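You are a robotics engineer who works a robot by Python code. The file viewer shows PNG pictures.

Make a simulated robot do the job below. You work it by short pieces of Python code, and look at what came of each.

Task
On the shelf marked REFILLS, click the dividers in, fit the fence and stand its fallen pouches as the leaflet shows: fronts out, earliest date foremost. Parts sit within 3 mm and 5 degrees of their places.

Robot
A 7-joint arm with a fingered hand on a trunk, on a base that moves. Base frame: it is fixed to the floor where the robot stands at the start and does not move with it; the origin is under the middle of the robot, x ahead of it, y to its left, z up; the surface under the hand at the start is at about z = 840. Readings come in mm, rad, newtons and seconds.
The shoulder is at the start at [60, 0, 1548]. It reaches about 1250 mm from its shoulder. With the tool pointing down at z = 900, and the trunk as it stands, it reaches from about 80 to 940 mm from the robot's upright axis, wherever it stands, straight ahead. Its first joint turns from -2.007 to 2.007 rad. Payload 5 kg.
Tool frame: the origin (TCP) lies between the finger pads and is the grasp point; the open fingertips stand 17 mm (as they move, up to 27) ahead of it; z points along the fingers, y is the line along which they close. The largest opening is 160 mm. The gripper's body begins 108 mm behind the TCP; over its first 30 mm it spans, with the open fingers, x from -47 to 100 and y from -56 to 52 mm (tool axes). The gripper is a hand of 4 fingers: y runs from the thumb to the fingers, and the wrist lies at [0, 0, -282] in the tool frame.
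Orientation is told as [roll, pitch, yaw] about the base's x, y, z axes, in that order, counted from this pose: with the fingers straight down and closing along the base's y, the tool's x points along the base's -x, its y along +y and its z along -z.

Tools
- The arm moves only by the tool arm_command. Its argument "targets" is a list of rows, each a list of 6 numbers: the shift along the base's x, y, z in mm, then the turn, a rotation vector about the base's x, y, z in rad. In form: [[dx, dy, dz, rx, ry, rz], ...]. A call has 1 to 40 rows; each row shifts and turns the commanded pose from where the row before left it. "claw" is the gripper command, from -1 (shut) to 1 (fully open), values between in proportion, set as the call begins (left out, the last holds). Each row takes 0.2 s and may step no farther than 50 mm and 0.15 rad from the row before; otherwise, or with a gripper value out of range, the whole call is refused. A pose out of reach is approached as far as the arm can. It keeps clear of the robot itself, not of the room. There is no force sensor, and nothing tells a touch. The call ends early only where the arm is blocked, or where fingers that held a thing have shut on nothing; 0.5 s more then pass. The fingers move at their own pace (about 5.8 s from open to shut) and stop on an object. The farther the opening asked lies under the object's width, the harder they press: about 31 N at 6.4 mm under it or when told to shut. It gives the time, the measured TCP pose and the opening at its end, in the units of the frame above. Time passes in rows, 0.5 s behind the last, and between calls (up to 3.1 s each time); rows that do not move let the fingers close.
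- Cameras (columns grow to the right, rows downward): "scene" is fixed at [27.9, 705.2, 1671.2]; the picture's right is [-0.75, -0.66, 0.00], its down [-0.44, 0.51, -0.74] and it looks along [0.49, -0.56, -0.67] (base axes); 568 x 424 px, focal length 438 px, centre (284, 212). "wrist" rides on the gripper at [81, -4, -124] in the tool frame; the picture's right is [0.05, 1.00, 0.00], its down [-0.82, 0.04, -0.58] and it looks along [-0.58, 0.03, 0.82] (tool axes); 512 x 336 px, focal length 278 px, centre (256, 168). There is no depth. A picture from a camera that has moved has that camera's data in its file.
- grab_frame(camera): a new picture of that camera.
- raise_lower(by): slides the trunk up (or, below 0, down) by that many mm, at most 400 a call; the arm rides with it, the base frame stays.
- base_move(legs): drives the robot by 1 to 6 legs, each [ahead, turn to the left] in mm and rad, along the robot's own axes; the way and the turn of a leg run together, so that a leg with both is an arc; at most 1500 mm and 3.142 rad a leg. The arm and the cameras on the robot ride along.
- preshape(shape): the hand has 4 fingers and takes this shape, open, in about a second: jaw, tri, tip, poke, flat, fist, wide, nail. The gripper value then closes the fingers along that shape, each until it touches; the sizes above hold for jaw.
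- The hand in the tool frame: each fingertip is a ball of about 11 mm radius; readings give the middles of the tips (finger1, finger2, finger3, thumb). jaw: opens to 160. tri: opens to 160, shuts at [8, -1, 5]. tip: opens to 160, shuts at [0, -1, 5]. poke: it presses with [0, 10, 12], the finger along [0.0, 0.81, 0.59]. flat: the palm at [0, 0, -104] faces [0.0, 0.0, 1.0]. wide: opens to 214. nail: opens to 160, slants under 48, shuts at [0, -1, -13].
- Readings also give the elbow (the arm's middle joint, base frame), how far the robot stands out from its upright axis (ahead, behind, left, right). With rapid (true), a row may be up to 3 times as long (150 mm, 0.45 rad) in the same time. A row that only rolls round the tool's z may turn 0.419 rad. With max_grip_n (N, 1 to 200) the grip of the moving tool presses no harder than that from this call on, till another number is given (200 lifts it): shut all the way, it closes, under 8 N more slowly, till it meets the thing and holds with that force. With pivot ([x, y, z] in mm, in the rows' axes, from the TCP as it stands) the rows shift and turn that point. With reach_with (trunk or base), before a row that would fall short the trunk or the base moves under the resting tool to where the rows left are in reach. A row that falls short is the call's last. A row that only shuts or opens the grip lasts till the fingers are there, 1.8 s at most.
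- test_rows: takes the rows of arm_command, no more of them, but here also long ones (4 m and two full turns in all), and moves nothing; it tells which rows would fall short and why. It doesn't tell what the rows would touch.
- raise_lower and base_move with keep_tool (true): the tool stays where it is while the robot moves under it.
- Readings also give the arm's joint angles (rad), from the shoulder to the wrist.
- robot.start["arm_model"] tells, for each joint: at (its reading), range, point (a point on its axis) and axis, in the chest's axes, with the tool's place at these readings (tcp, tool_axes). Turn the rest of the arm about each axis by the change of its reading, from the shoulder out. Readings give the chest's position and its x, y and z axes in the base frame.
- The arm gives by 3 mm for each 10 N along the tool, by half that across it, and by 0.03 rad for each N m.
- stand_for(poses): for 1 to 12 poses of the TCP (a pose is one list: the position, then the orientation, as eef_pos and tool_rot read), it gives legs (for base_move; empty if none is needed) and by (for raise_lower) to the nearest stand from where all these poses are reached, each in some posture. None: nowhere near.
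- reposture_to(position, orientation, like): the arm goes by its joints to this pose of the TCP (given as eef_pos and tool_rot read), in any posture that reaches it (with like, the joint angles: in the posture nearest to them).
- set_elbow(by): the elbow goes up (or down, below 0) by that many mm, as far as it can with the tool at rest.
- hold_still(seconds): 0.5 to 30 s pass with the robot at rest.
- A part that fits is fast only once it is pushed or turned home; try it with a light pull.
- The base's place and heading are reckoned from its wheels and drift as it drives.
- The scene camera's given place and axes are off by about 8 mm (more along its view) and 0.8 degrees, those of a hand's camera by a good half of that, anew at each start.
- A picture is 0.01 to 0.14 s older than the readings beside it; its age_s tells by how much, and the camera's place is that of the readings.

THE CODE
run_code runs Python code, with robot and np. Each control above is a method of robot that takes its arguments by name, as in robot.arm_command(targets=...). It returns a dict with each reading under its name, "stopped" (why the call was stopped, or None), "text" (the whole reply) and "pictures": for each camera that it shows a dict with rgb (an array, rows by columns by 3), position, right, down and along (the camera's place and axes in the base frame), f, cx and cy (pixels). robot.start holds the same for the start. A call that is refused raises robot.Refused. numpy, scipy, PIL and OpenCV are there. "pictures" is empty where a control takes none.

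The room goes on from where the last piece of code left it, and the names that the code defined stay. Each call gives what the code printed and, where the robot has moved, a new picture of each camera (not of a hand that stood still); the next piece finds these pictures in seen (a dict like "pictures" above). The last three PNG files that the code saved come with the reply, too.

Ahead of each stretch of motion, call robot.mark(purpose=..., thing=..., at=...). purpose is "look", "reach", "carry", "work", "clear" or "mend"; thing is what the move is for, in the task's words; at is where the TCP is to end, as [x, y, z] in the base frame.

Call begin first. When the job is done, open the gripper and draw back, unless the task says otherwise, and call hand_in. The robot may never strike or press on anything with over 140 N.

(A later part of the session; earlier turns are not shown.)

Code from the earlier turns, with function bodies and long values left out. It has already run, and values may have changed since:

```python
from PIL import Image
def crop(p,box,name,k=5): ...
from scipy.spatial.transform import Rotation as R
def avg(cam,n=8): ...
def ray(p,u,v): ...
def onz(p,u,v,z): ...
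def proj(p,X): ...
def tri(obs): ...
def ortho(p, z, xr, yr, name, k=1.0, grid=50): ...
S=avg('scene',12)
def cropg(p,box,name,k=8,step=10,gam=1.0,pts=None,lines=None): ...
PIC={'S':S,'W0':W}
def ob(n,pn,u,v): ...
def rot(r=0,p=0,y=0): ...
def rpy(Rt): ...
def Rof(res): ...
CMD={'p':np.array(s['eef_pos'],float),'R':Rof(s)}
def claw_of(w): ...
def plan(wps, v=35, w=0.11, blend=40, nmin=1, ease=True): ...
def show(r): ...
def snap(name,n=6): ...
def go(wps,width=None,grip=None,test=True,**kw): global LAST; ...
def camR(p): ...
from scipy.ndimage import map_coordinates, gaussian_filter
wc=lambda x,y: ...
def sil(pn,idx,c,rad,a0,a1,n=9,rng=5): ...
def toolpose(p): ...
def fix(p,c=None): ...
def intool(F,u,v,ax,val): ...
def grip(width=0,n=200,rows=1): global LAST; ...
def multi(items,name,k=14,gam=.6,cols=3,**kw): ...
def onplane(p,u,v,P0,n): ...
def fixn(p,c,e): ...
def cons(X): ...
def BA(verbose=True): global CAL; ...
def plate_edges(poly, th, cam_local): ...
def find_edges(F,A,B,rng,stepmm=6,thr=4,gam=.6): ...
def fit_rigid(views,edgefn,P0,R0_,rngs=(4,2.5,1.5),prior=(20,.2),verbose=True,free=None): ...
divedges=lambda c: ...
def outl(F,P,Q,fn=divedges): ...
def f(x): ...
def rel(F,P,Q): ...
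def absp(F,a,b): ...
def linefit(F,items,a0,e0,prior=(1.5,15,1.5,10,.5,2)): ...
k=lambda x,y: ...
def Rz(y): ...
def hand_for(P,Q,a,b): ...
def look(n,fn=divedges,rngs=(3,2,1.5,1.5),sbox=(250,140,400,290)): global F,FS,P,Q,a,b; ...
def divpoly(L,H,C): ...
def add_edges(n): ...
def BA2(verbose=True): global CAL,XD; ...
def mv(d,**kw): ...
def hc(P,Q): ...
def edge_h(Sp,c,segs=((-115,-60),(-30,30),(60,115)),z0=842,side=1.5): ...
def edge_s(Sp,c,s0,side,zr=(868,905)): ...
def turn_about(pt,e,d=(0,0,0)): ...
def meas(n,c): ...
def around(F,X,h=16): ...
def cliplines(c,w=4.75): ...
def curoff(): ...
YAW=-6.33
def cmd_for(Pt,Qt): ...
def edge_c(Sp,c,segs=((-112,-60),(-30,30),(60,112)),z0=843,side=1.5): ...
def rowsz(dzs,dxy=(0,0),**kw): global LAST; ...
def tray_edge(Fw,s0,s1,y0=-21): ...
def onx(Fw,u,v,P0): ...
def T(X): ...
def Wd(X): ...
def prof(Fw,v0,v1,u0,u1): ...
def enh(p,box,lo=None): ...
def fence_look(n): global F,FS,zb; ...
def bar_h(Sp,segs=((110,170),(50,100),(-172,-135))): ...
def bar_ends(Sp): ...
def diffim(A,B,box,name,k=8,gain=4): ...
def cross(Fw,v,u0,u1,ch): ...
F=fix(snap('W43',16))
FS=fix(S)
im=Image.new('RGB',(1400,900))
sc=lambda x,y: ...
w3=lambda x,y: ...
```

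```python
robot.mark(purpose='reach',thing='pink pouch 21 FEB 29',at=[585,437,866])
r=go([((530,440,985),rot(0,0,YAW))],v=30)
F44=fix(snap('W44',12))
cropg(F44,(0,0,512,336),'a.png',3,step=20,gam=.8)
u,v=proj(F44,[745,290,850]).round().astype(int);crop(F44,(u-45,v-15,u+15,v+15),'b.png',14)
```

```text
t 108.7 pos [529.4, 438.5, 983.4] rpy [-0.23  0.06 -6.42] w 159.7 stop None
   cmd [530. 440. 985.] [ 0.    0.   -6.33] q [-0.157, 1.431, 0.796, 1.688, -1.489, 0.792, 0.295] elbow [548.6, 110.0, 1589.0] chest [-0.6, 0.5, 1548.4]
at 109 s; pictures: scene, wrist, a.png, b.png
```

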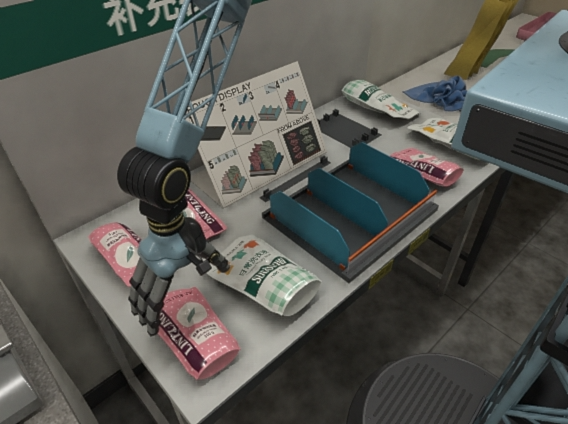

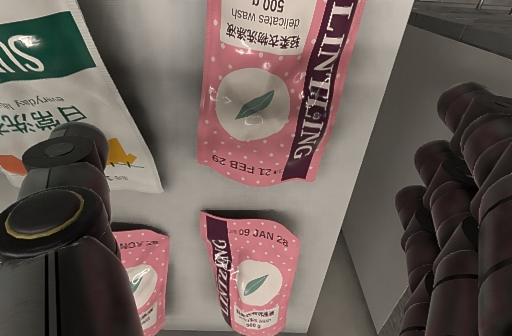

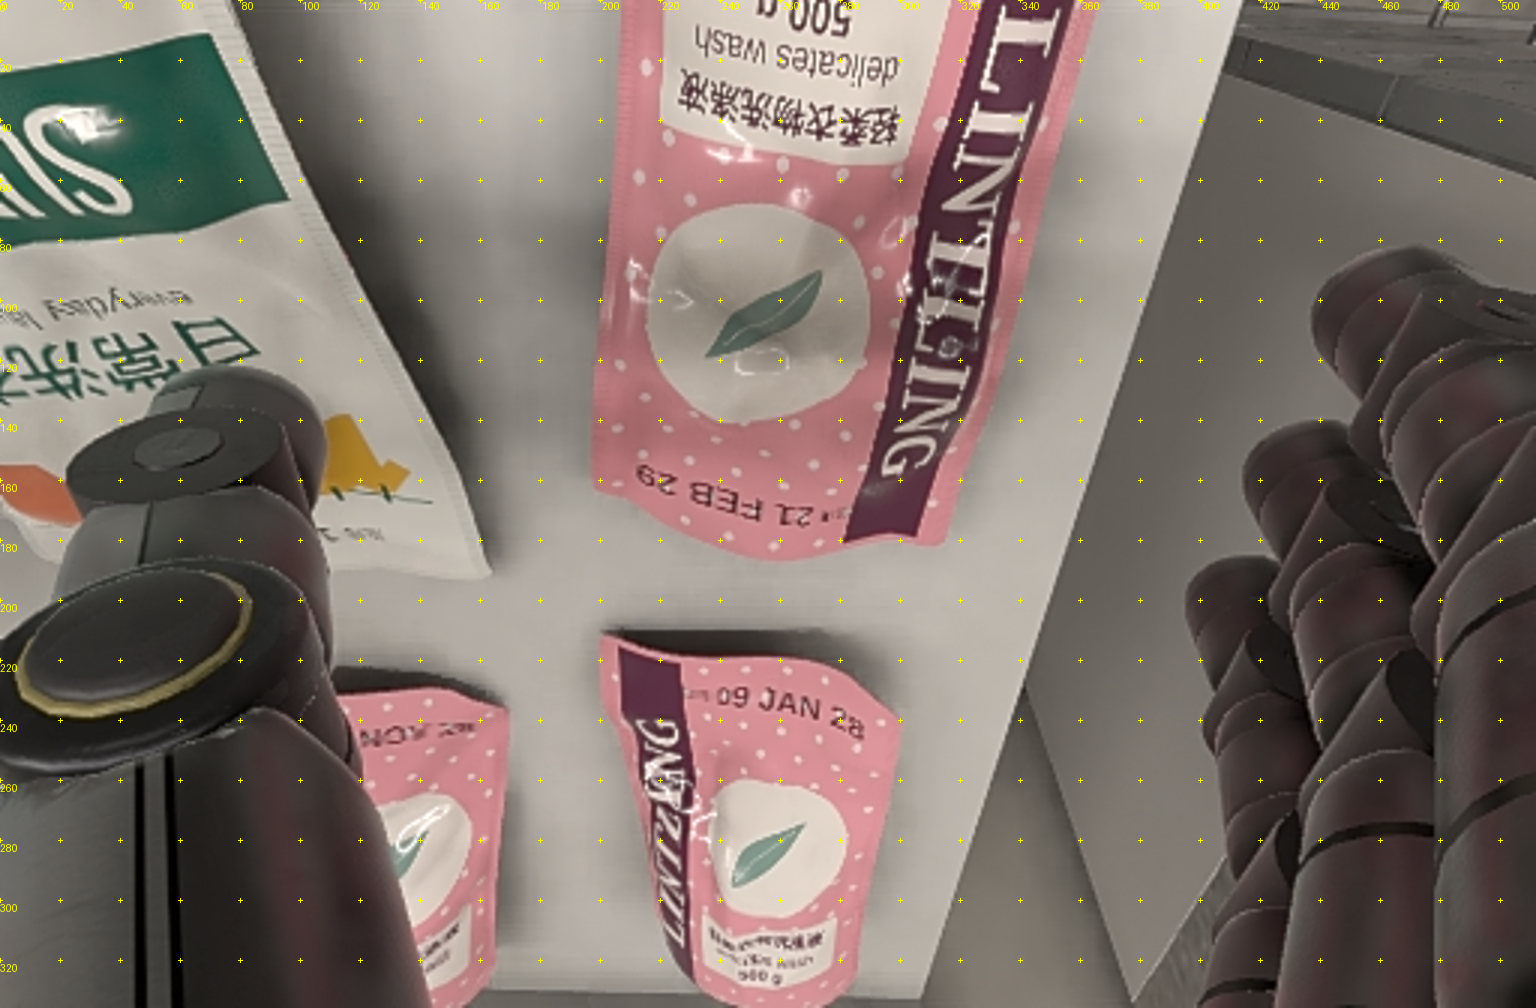

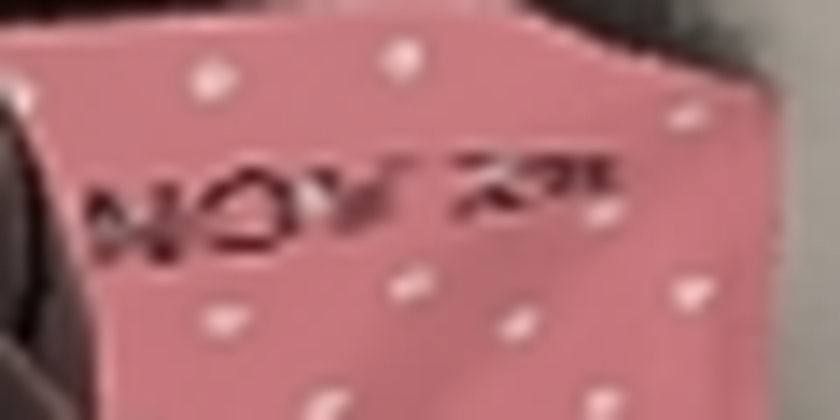

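```python
F43=fix(PIC['W43'])
print(F43['rgb'][180:189,236:249].astype(float).mean(2).round().astype(int))
multi([(FS,(180,232,200,250)),(F43,(232,175,252,193))],'a.png',k=30,gam=1)
def dots(Fw,box):
    im=Fw['rgb'].astype(float);g=im[...,1]/(im[...,0]+1)*im.mean(2);g=gaussian_filter(g,1.0)-gaussian_filter(g,2.5)
    from scipy.ndimage import maximum_filter
    m=(g==maximum_filter(g,5))&(g>5);out=[]
    for v,u in zip(*np.nonzero(m)):
        if box[0]<u<box[2] and max(box[1],1)<v<min(box[3],334):
            du=(g[v,u-1]-g[v,u+1])/(2*(g[v,u-1]-2*g[v,u]+g[v,u+1]));dv=(g[v-1,u]-g[v+1,u])/(2*(g[v-1,u]-2*g[v,u]+g[v+1,u]));out.append((u+.5+du,v+.5+dv))
    return np.array(out)
def near(D,uv):
    i=np.linalg.norm(D-uv,axis=1).argmin();return D[i] if np.linalg.norm(D[i]-uv)<2.5 else np.array(uv)
D43=dots(F43,(300,0,500,125));D44=dots(F44,(190,0,380,195))
k7=lambda x,y:(300+x/7,y/7)
for n,a_,b_,sn in (('top left',(858,768),(945,545),0),('cut low',(96,595),(592,490),0),('dot cut',(150,584),(607,479),1),('dot r2',(212,414),(617,428),1),('dot r3',(290,215),(621,367),1),('dot l1',(855,650),(942,511),1),('dot l2',(952,492),(960,463),1),('purple L',(790,750),(916,537),0),('purple R',(637,750),(843,543),0),('leaf',(506,187),(706,357),0),('dot top',(502,740),(772,546),1),('dot mid',(560,470),(796,461),1)):
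    A=k7(*a_);B=w3(*b_)
    if sn: A=near(D43,A);B=near(D44,B)
    X,e=tri([(F43,*A),(F44,*B)]);print(n,X,e)
for n,a_,b_ in (('W top',(797,375),(490,577)),('RO top',(890,443),(600,635)),('RO cut',(1205,512),(903,722)),('RI cut',(771,528),(510,708)),('RO purple',(907,452),(618,647))):
    X,e=tri([(F43,*w3(*a_)),(F44,*w3(*b_))]);print(n,X,e)
for z in(865,872): print('bottom',onz(FS,*sc(706,1258),z),onz(FS,*sc(962,1075),z))
for uv in ((621,0),(611,180),(597,370),(593,440),(1097,0),(1045,180),(995,370),(962,470)): print(uv,onz(F44,*w3(*uv),860))
```

```text
[[141 130  85  68  69  88 143 143 147 146 140 135 133]
 [142 142 144 187 172 122  86  68  64  50 113 135 133]
 [142 144 144 143 104 110 101  76  98  88 108 124 132]
 [144 147  85  87 122 144 115  77 108  79 114 135 134]
 [142  94  48  55  67 101  91  60  81  76 108 132 132]
 [143 143 147 146 142 139 136 135 135 136 134 136 136]
 [137 136 135 134 133 130 129 140 171 163 135 138 140]
 [134 133 131 130 131 131 130 163 179 134 137 143 143]
 [132 132 130 130 131 132 129 130 131 133 141 143 143]]
top left [646.9  493.62 854.42] [array([-0.3, -0.4]), array([0.3, 0.4])]
cut low [608.19 369.72 863.56] [array([-0.2, -0.3]), array([0.2, 0.3])]
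dot cut [605.46 376.41 864.19] [array([-1.1, -1.8]), array([1.2, 1.8])]
dot r2 [582.83 383.22 867.31] [array([-0.2, -0.4]), array([0.3, 0.4])]
dot r3 [557.75 389.28 874.2 ] [array([-0.3, -0.6]), array([0.4, 0.5])]
dot l1 [630.51 490.62 852.24] [array([1. , 1.2]), array([-0.9, -1.2])]
dot l2 [603.82 493.2  861.69] [array([1.3, 1.5]), array([-1.2, -1.6])]
purple L [643.88 483.02 852.67] [array([-0.3, -0.4]), array([0.3, 0.4])]
purple R [639.16 455.28 859.95] [array([-0.2, -0.3]), array([0.2, 0.3])]
leaf [555.67 414.96 876.46] [array([-0.3, -0.5]), array([0.3, 0.5])]
dot top [632.3  430.59 868.58] [array([-0.3, -0.4]), array([0.3, 0.4])]
dot mid [598.71 437.57 860.99] [array([2. , 2.8]), array([-2. , -2.7])]
W top [655.99 318.93 849.67] [array([-0.5, -0.7]), array([0.5, 0.7])]
RO top [689.9  355.81 848.77] [array([-0.3, -0.5]), array([0.3, 0.5])]
RO cut [711.96 475.84 880.24] [array([0.6, 0.6]), array([-0.5, -0.7])]
RI cut [735.7  305.05 843.13] [array([0.3, 0.5]), array([-0.3, -0.5])]
RO purple [693.46 362.8  851.81] [array([-0., -0.]), array([0., 0.])]
bottom [430.88 520.19 865.  ] [413.95 420.34 865.  ]
bottom [427.42 521.87 872.  ] [410.64 422.89 872.  ]
(621, 0) [466.45 401.87 860.  ]
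(611, 180) [508.47 392.31 860.  ]
(597, 370) [565.11 378.31 860.  ]
(593, 440) [590.32 372.48 860.  ]
(1097, 0) [473.46 518.93 860.  ]
(1045, 180) [515.68 511.69 860.  ]
(995, 370) [572.75 503.44 860.  ]
(962, 470) [609.75 495.8  860.  ]
at 109 s; pictures: a.png
```

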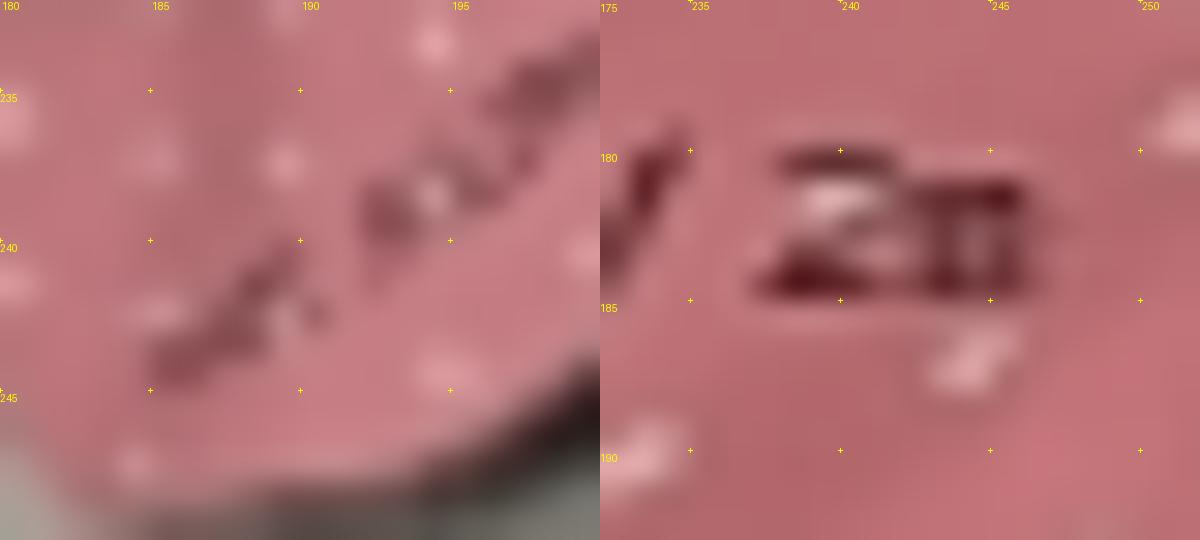

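```python
yp=-11.0
G=np.array([588,437,868.5])
r=go([(G+[0,0,55],rot(0,8,yp)),(G+[0,1,1.3],rot(0,8,yp))],width=142,v=22,blend=20)
F=fix(snap('W45'));print(F['tcp'],F['tcp']+F['R'].apply(F['tips']))
FS=fix(avg('scene',3));cropg(FS,(120,230,270,390),'b.png',7,gam=.7,step=0)
cropg(F,(0,0,512,336),'a.png',3,step=0,gam=.7,pts=F['tcp']+F['R'].apply(F['tips']))
```

```text
t 110.6 pos [588.0, 437.3, 867.5] rpy [ -0.06   8.31 -10.94] w 140.6 stop None
   cmd [588.  438.  869.8] [  0.   8. -11.] q [-0.129, 1.702, 0.841, 1.295, -1.302, 0.836, -0.066] elbow [543.1, 93.7, 1452.7] chest [-0.6, 0.6, 1547.9]
[587.86 438.56 868.19] [[572.47 524.02 866.84]
 [601.94 518.02 862.38]
 [631.24 512.56 856.74]
 [571.04 357.37 864.65]]
at 111 s; pictures: scene, wrist, b.png, a.png
```

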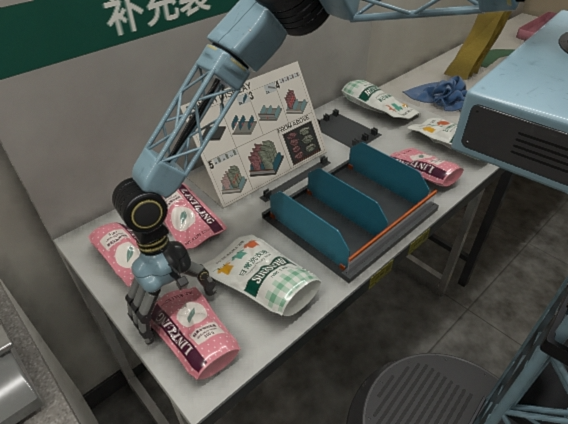

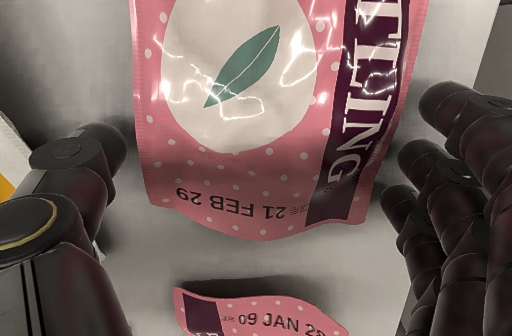

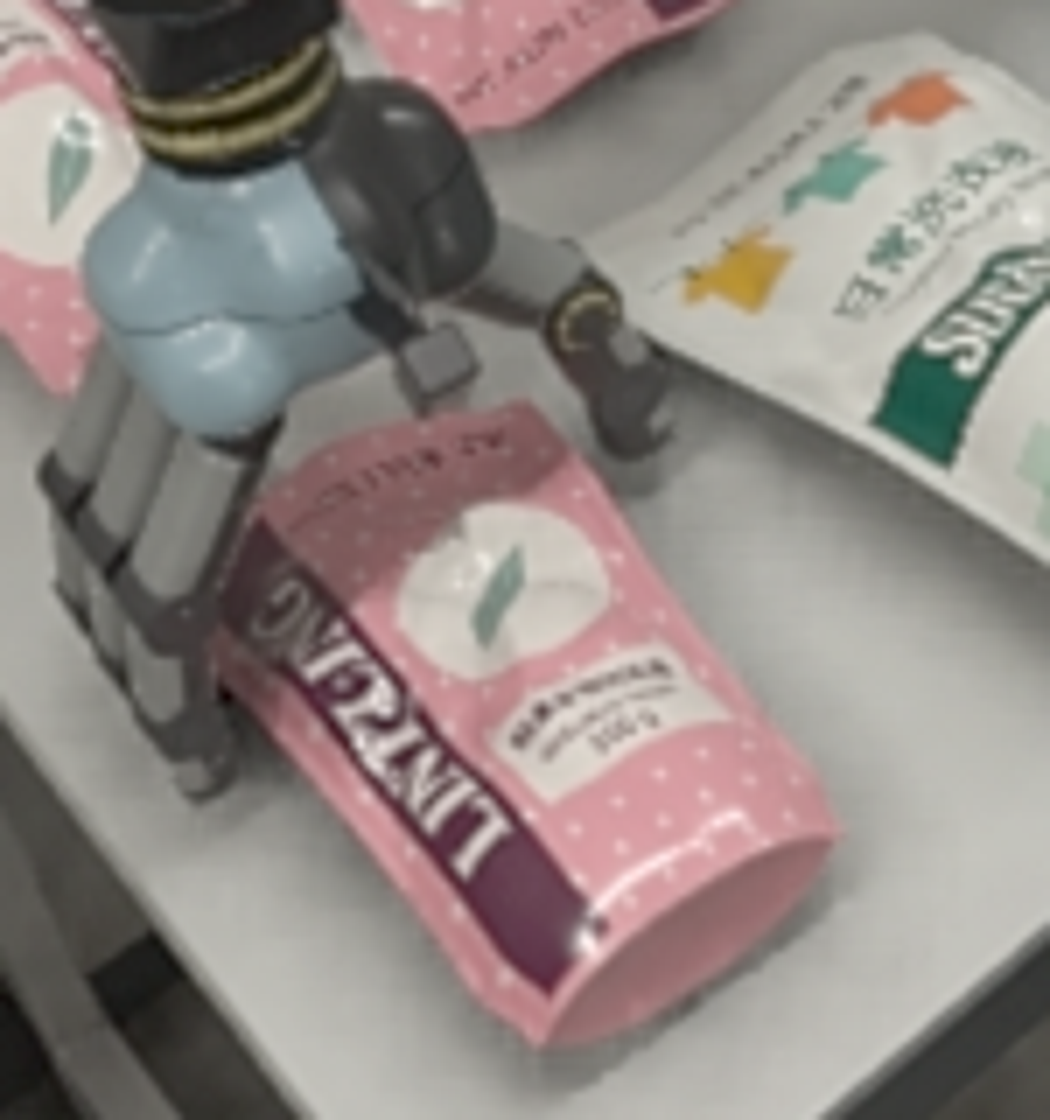

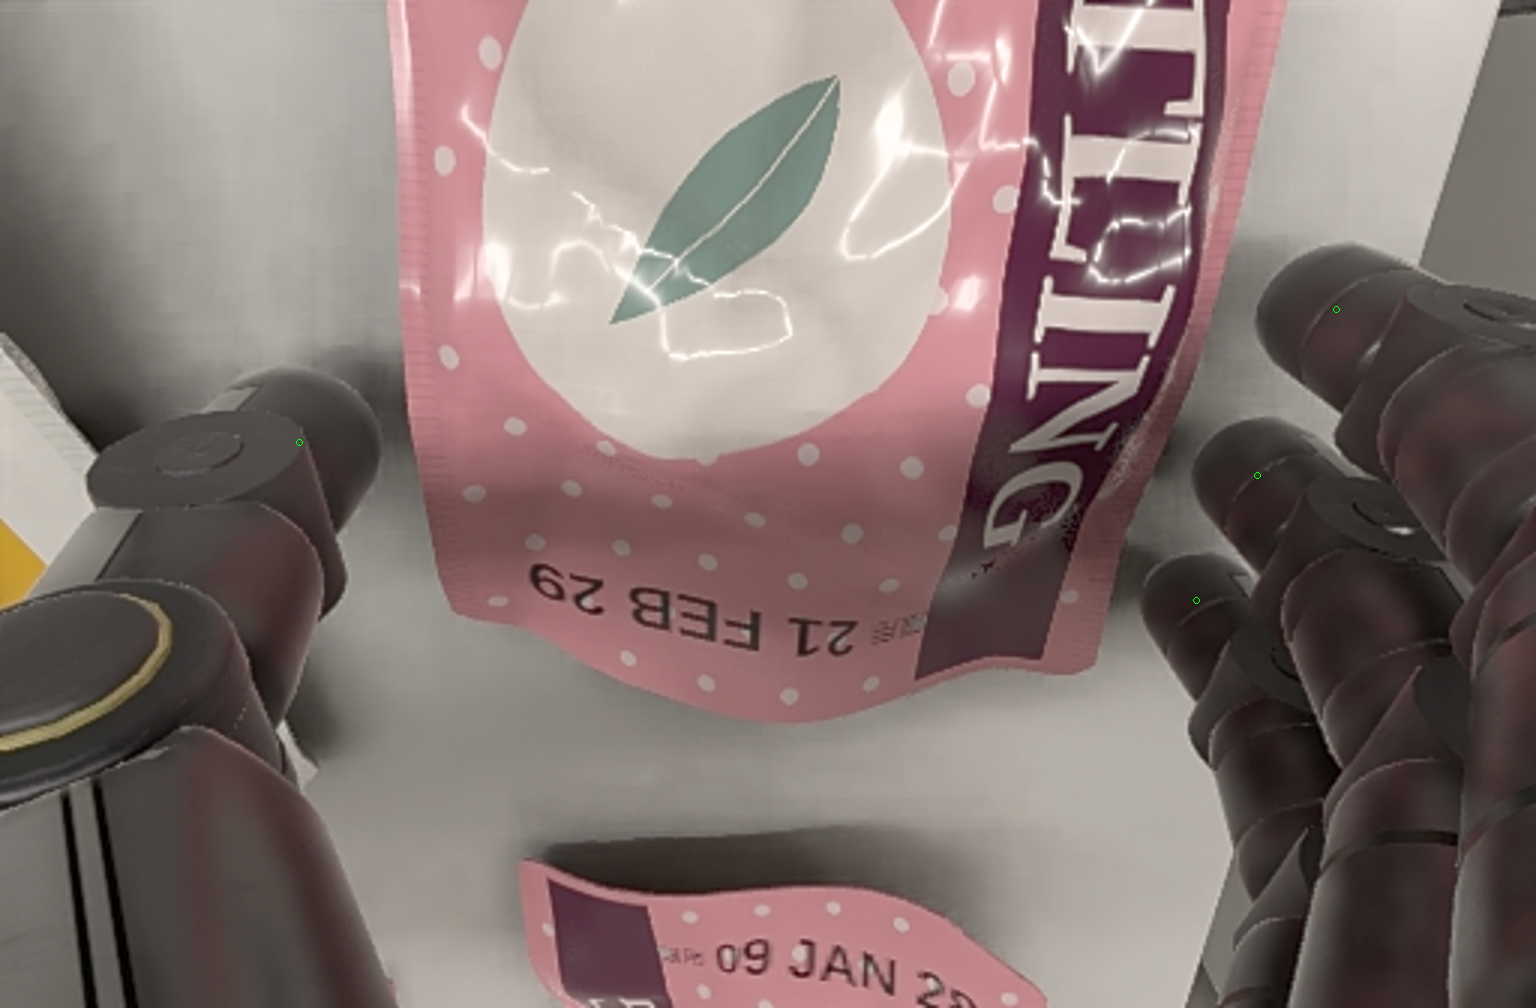

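```python
def pinkness(Fw):
    im=Fw['rgb'].astype(float);return gaussian_filter((im[...,0]-im[...,1])/(im.sum(2)/3+15),.6)
def seam(views,c,yaw,ss,zr=(842,895),w0=62,feat=pinkness,thr=.2):
    # for each station s along the axis and side: (y,z) where all views' silhouettes agree
    G_=[feat(v) for v in views];out={}
    for sd in (1,-1):
        for s_ in ss:
            best=None
            for z in np.arange(*zr,1.):
                ys=sd*np.arange(w0+22,w0-25,-.2);X=np.array(list(c[:2])+[0])+Rz(yaw).apply(np.c_[np.full_like(ys,s_),ys,np.full_like(ys,z)]);e=[]
                for v,g in zip(views,G_):
                    uv=proj(v,X);f=map_coordinates(g,[uv[:,1]-.5,uv[:,0]-.5],order=1);i=np.nonzero(f>thr)[0]
                    e.append(ys[i[0]] if len(i) and i[0]>0 else np.nan)
                if np.isfinite(e).all() and (best is None or np.std(e)<best[0]): best=(np.std(e),np.mean(e),z)
            out[sd,s_]=best;print(sd,s_,None if best is None else np.round(best,1))
    return out
o=seam([F43,F44,F],[588,437],yp,(-30,-15,0,15,30,45))
print(Rz(-yp).apply(F['tcp']+F['R'].apply(F['tips'])-[588,437,0]))
```

```text
1 -30 [  1.1  66.2 861. ]
1 -15 [  0.2  62.  868. ]
1 0 [  0.9  66.4 857. ]
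1 15 [  0.2  65.1 856. ]
1 30 [  1.   68.8 850. ]
1 45 [  0.5  66.3 855. ]
-1 -30 [  0.4 -59.9 869. ]
-1 -15 [  0.3 -61.1 870. ]
-1 0 [  1.5 -62.3 863. ]
-1 15 [  2.4 -63.1 857. ]
-1 30 [  2.4 -63.5 855. ]
-1 45 [  0.2 -46.3 854. ]
[[-31.85  82.46 866.84]
 [ -1.77  82.19 862.38]
 [ 28.02  82.43 856.74]
 [ -1.46 -81.4  864.65]]
at 111 s; pictures: none, as the robot has not moved
```

```python
r=grip(105,15)
F=fix(snap('W46'));print(F['tcp'])
FS=fix(avg('scene',3));cropg(FS,(120,230,270,390),'b.png',6,gam=.7,step=0)
cropg(F,(0,0,512,336),'a.png',2.5,step=0,gam=.7)
```

```text
t 112.1 pos [589.0, 438.3, 868.3] rpy [ -0.06   8.25 -11.  ] w 97.4 stop None
   cmd [588.  438.  869.8] [  0.   8. -11.] q [-0.129, 1.7, 0.84, 1.299, -1.304, 0.834, -0.061] elbow [543.2, 96.5, 1455.3] chest [-0.6, 0.2, 1547.9]
[[30.1, 58.5, 6.7], [0.5, 54.9, 6.0], [-29.9, 54.6, 5.5], [-0.1, -58.1, 5.6]]
[588.05 439.04 868.66]
at 112 s; pictures: scene, wrist, b.png, a.png
```

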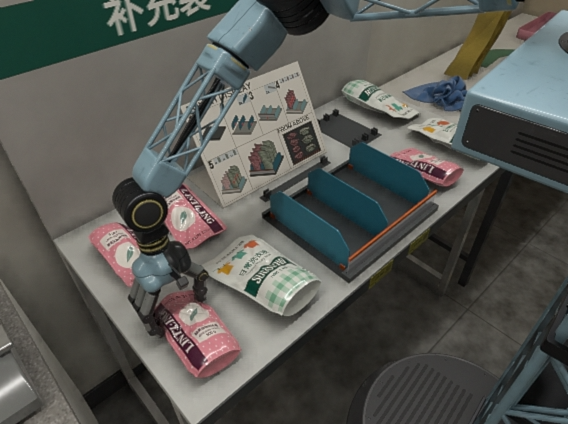

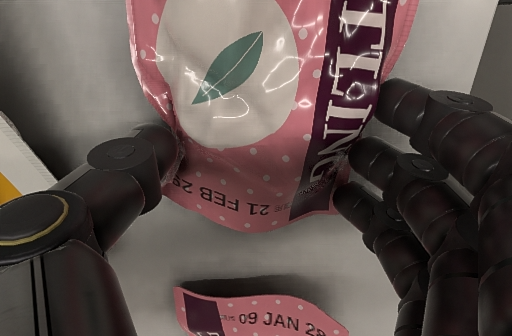

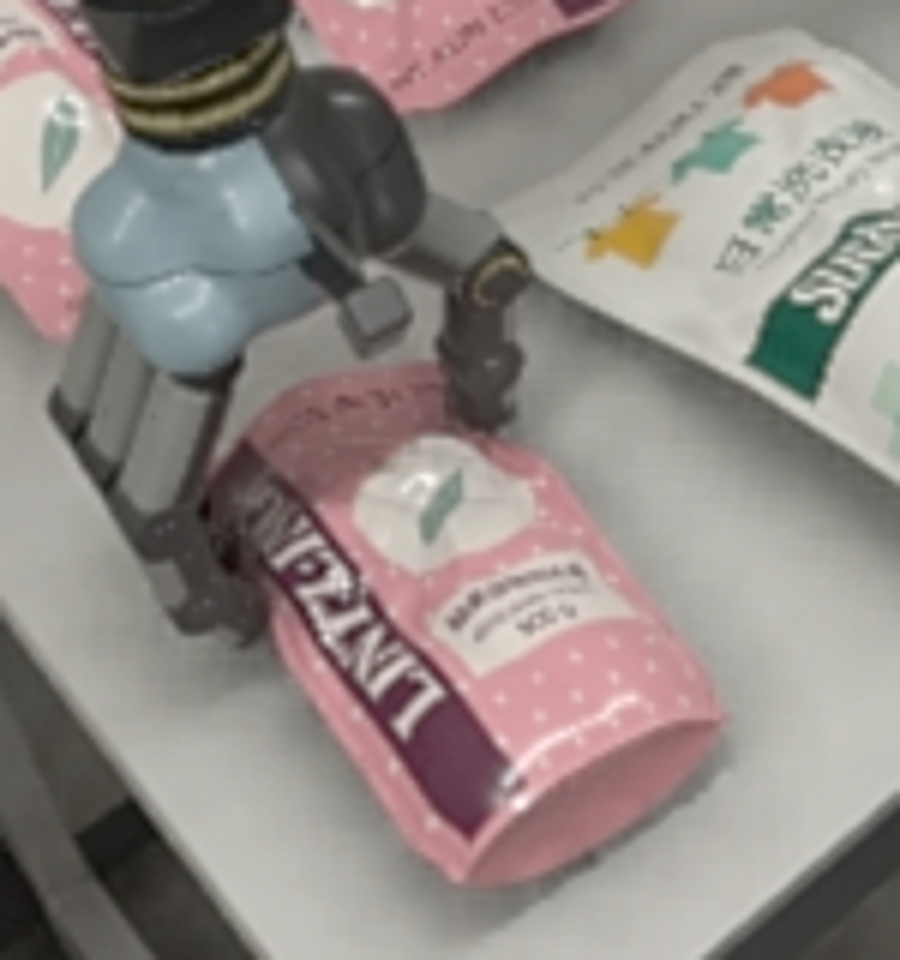

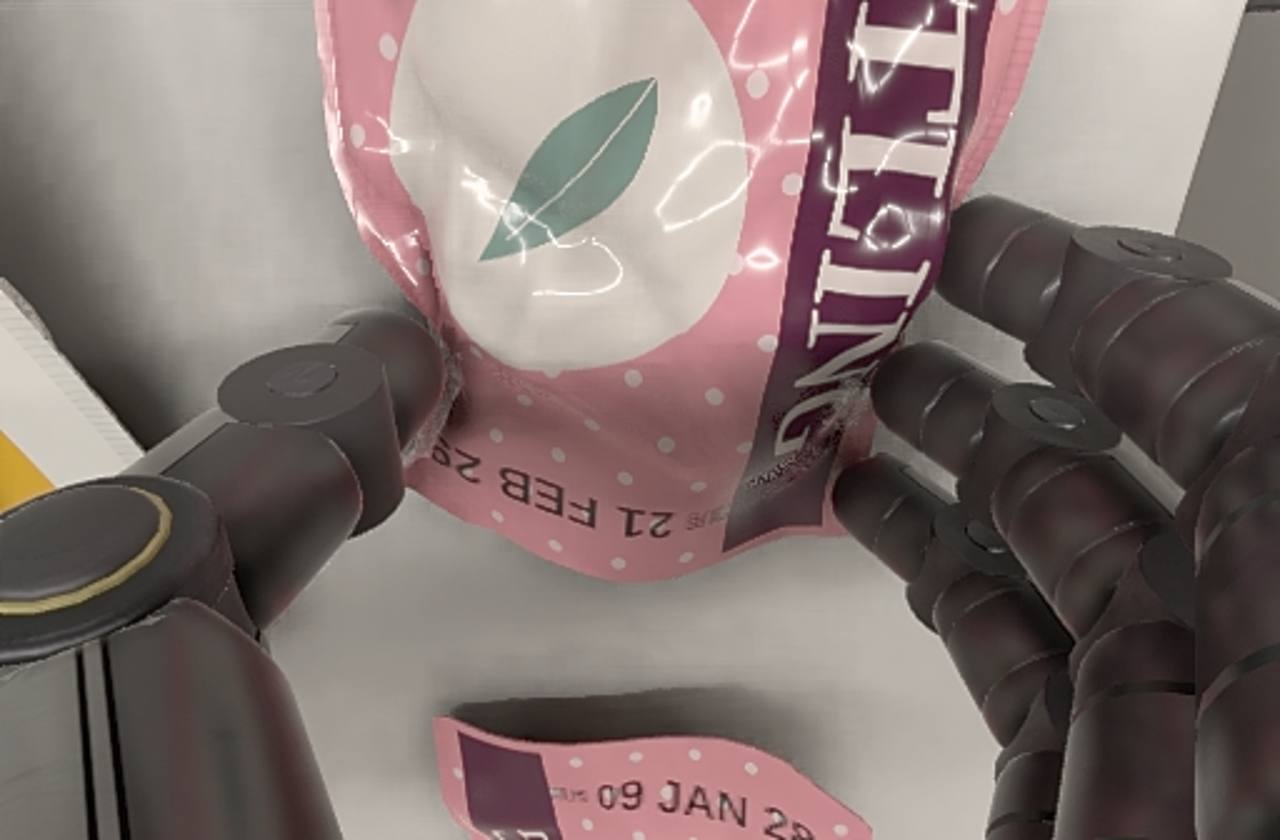

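```python
tg=Wd([104,91.7,1015]);robot.mark(purpose='carry',thing='pink pouch 21 FEB 29',at=[float(round(x)) for x in tg])
def arc(piv,yaw,angs,pitches,p0=None,sgn=1):
    p0=CMD['p'] if p0 is None else p0
    return [(np.array(piv)+(Rz(yaw)*R.from_euler('y',-sgn*a_,degrees=True)*Rz(-yaw)).apply(p0-piv),rot(0,pt,yaw)) for a_,pt in zip(angs,pitches)]
piv=np.array([418,470,841.]);G0=CMD['p'].copy()
r=go(arc(piv,yp,(10,20,30),(3,-2,-7)),v=14,grip=20)
F=fix(snap('W47'));print(F['tcp'],r['fingertips'])
FS=fix(avg('scene',3));cropg(FS,(120,200,290,390),'b.png',5,gam=.7,step=0)
cropg(F,(0,0,512,336),'a.png',2.5,step=0,gam=.7)
```

```text
t 114.5 pos [551.7, 445.5, 949.3] rpy [ -0.11  -6.88 -11.06] w 101.2 stop None
   cmd [551.12 445.17 952.43] [  0.  -7. -11.] q [-0.248, 1.442, 0.7, 1.644, -1.618, 0.754, 0.52] elbow [538.6, 148.4, 1580.8] chest [-0.8, 0.5, 1548.4]
[551.81 445.18 949.52] [[29.7, 62.8, 6.2], [0.5, 61.6, 7.0], [-30.5, 63.8, 7.5], [0.4, -65.3, 3.9]]
at 115 s; pictures: scene, wrist, b.png, a.png
```

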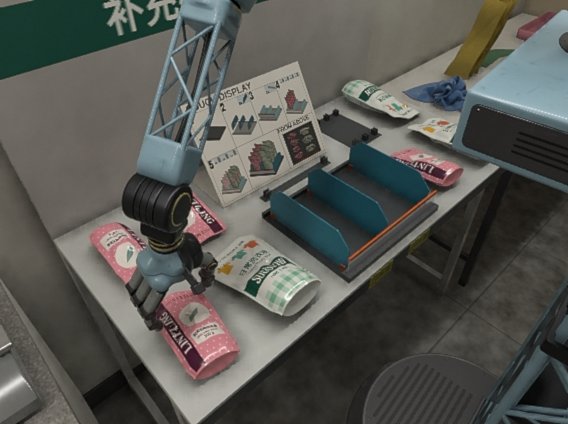

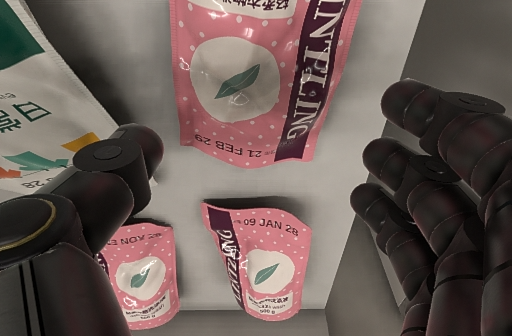

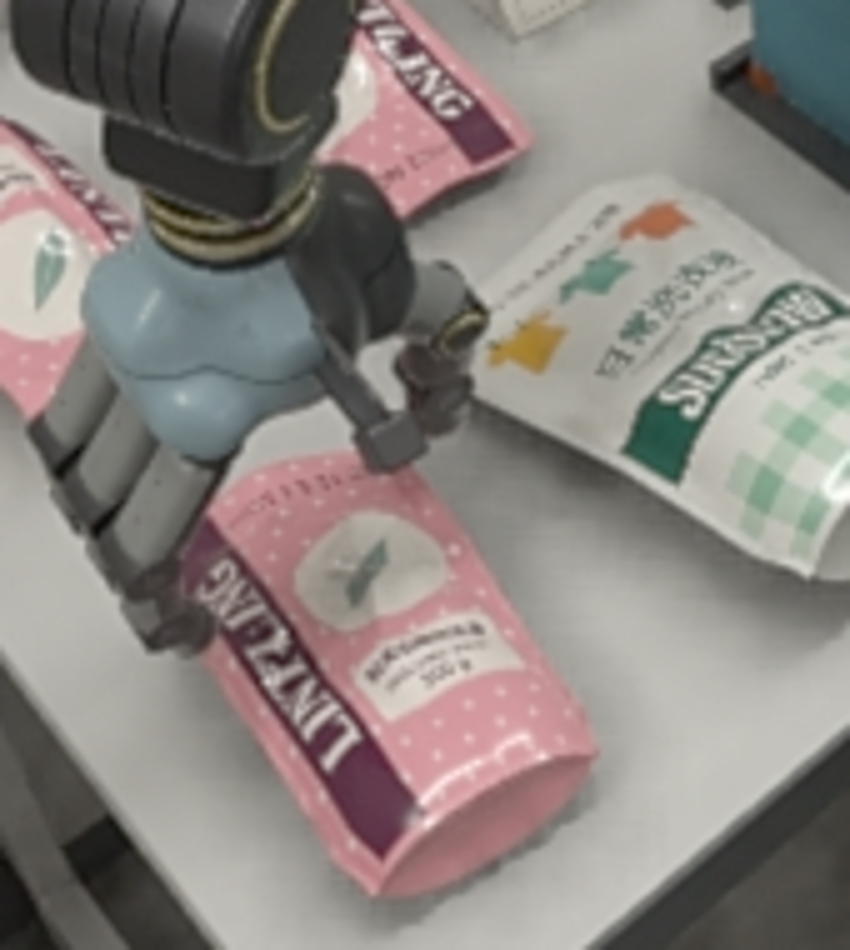

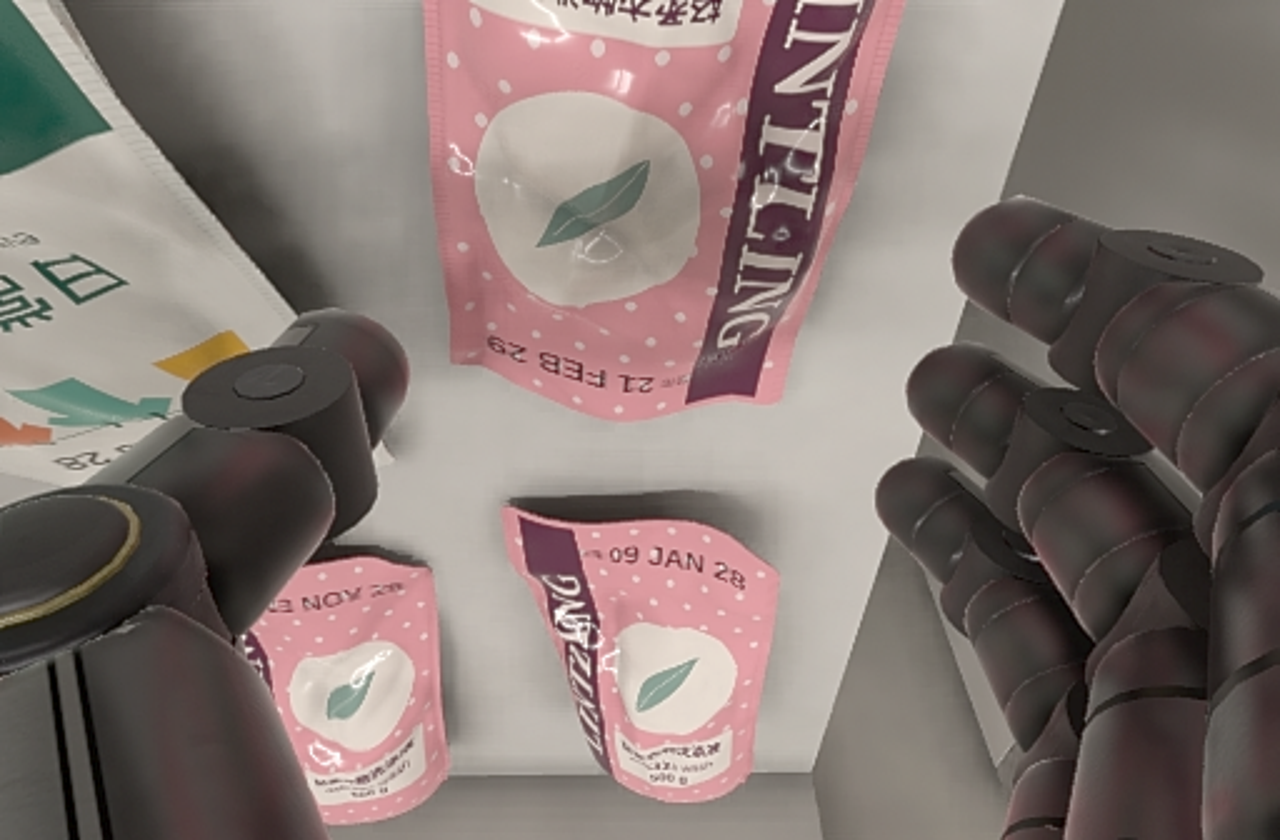

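```python
k25=lambda x,y:(x/2.5,y/2.5)
for n,uv,z in (('top left',(781,403),854.4),('cut low',(450,363),863.5),('leaf',(537,247),876.5),('purple R',(686,405),860)): print(n,onz(F,*k25(*uv),z))
for uv in ((375,897),(598,752)): print(onz(FS,120+uv[0]/5,200+uv[1]/5,868))
u,v=proj(F,[745,290,850]).round().astype(int);crop(snap('W47',16),(u-45,v-15,u+15,v+15),'b.png',14)
```

```text
top left [640.14 481.73 854.4 ]
cut low [597.54 367.33 863.5 ]
leaf [552.42 410.6  876.5 ]
purple R [631.18 446.05 860.  ]
[433.74 523.89 868.  ]
[411.71 424.36 868.  ]
at 115 s; pictures: b.png
```

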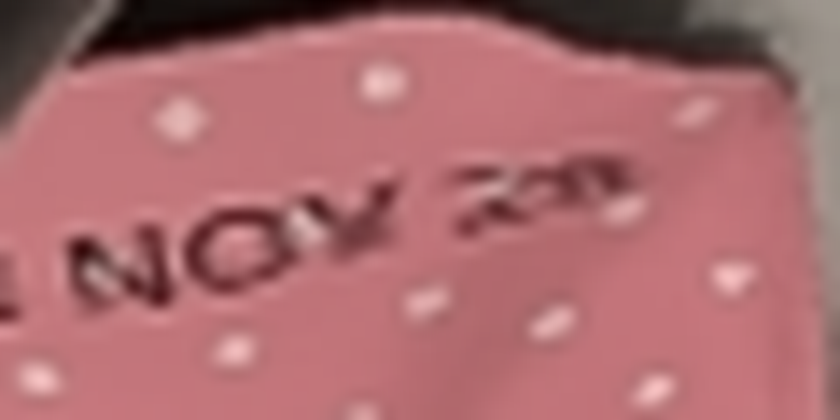

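```python
robot.mark(purpose='mend',thing='pink pouch 21 FEB 29',at=[561,439,863])
yp=-14.0;G=np.array([561,439,863.])
r=go([(G+[0,0,50],rot(0,7,yp)),(G+[0,0,2],rot(0,7,yp))],width=140,v=14,blend=15)
F=fix(snap('W48'));print(F['tcp'],F['tcp']+F['R'].apply(F['tips']))
cropg(F,(0,0,512,336),'c.png',2,step=0,gam=.7)
r=grip(0,25);
F=fix(snap('W49'));print(F['tcp'])
FS=fix(avg('scene',3));cropg(FS,(120,230,270,390),'b.png',6,gam=.7,step=0)
cropg(F,(0,0,512,336),'a.png',2,step=0,gam=.7)
```

```text
t 116.6 pos [560.6, 437.8, 863.7] rpy [ -0.06   7.1  -14.04] w 140.5 stop None
   cmd [561. 439. 865.] [  0.   7. -14.] q [-0.15, 1.672, 0.791, 1.379, -1.346, 0.77, 0.098] elbow [543.7, 105.4, 1465.4] chest [-0.2, 1.1, 1547.2]
[560.25 439.35 864.  ] [[550.73 524.81 861.29]
 [579.29 517.16 856.66]
 [607.87 510.53 854.37]
 [539.53 358.67 860.48]]
t 122.1 pos [560.0, 439.4, 862.4] rpy [ -0.06   6.99 -14.04] w 67.0 stop None
   cmd [561. 439. 865.] [  0.   7. -14.] q [-0.152, 1.672, 0.791, 1.379, -1.347, 0.768, 0.099] elbow [544.6, 106.5, 1468.0] chest [-0.2, 1.3, 1547.2]
[[29.8, 34.2, 7.3], [0.0, 26.8, 6.9], [-30.2, 30.8, 7.2], [0.4, -64.9, 4.1]]
[558.26 440.22 863.83]
at 124 s; pictures: scene, wrist, c.png, b.png, a.png
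```

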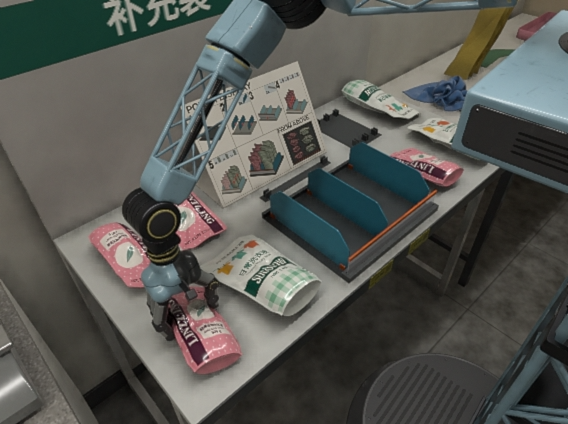

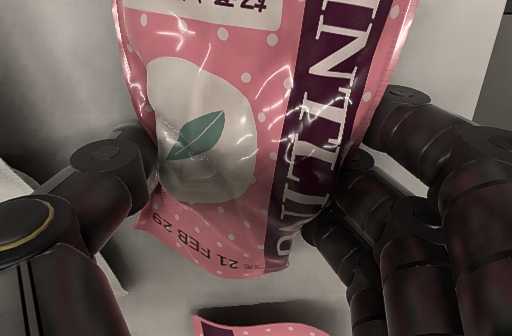

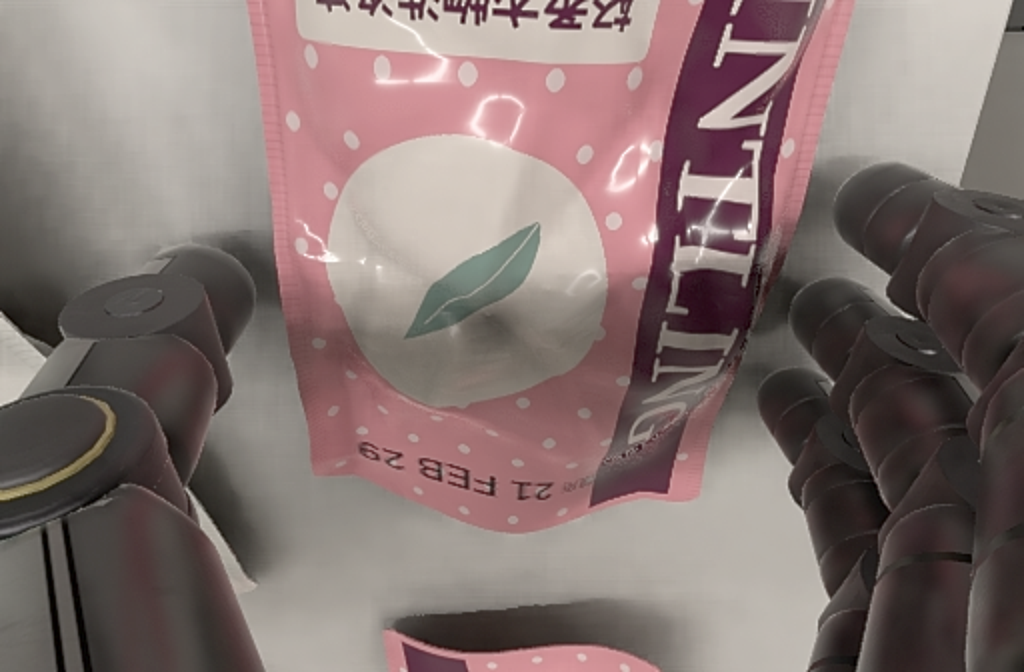

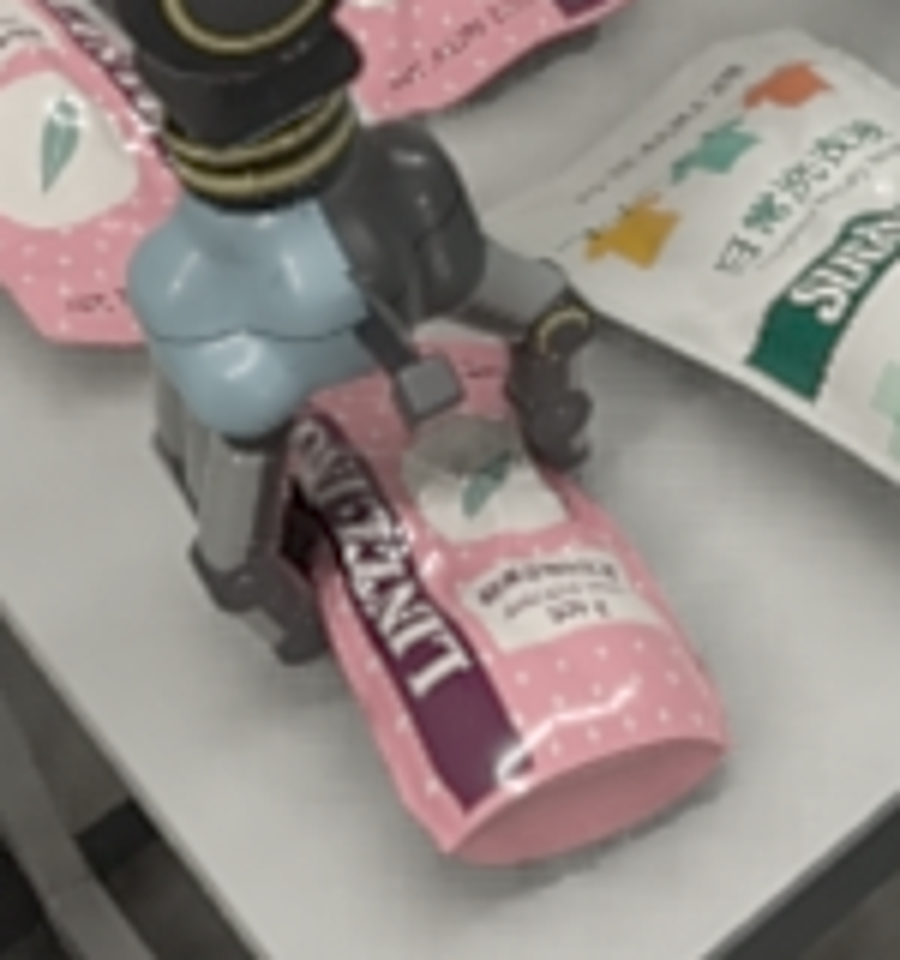

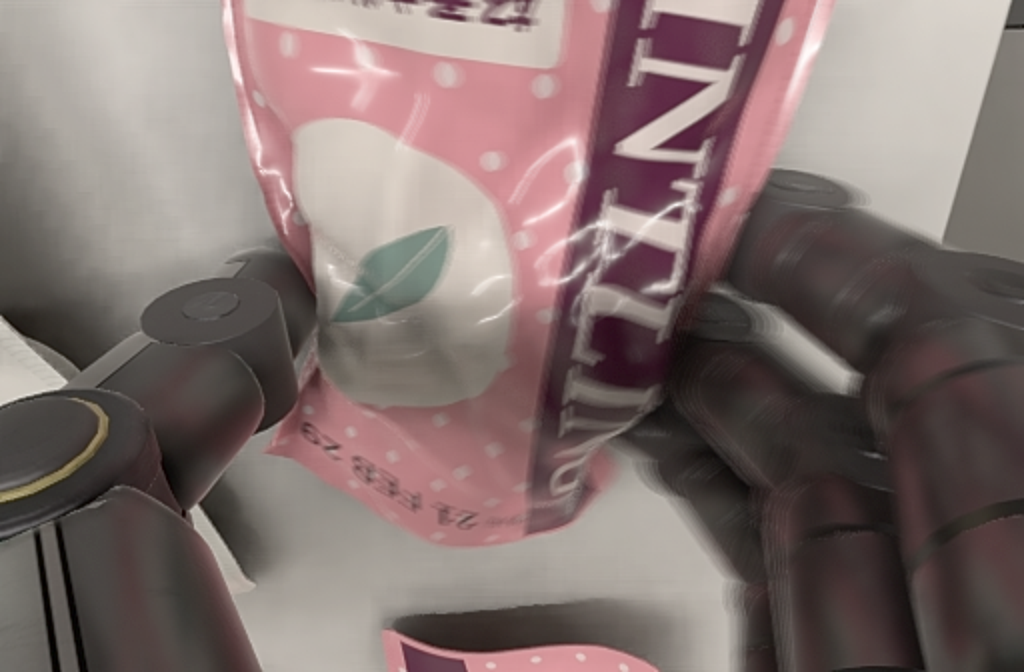

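```python
def views(n,sbox=None,k=6):
    global F,FS
    F=fix(snap('W'+n,3));PIC['S'+n]=avg('scene',3);FS=fix(PIC['S'+n]);print('tcp',F['tcp'],T(F['tcp']),'sd',F['sd'])
    if sbox is None:
        u,v=proj(FS,F['tcp']).round().astype(int);sbox=(u-90,v-70,u+90,v+110)
    cropg(FS,sbox,'b.png',k,gam=.75,step=10);cropg(F,(0,0,512,336),'a.png',2.5,step=20,gam=.7)
views('50')
```

```text
tcp [558.12 439.94 863.71] [  4.17 530.95 863.71] sd 2.013374994453025
at 124 s; pictures: b.png, a.png
```

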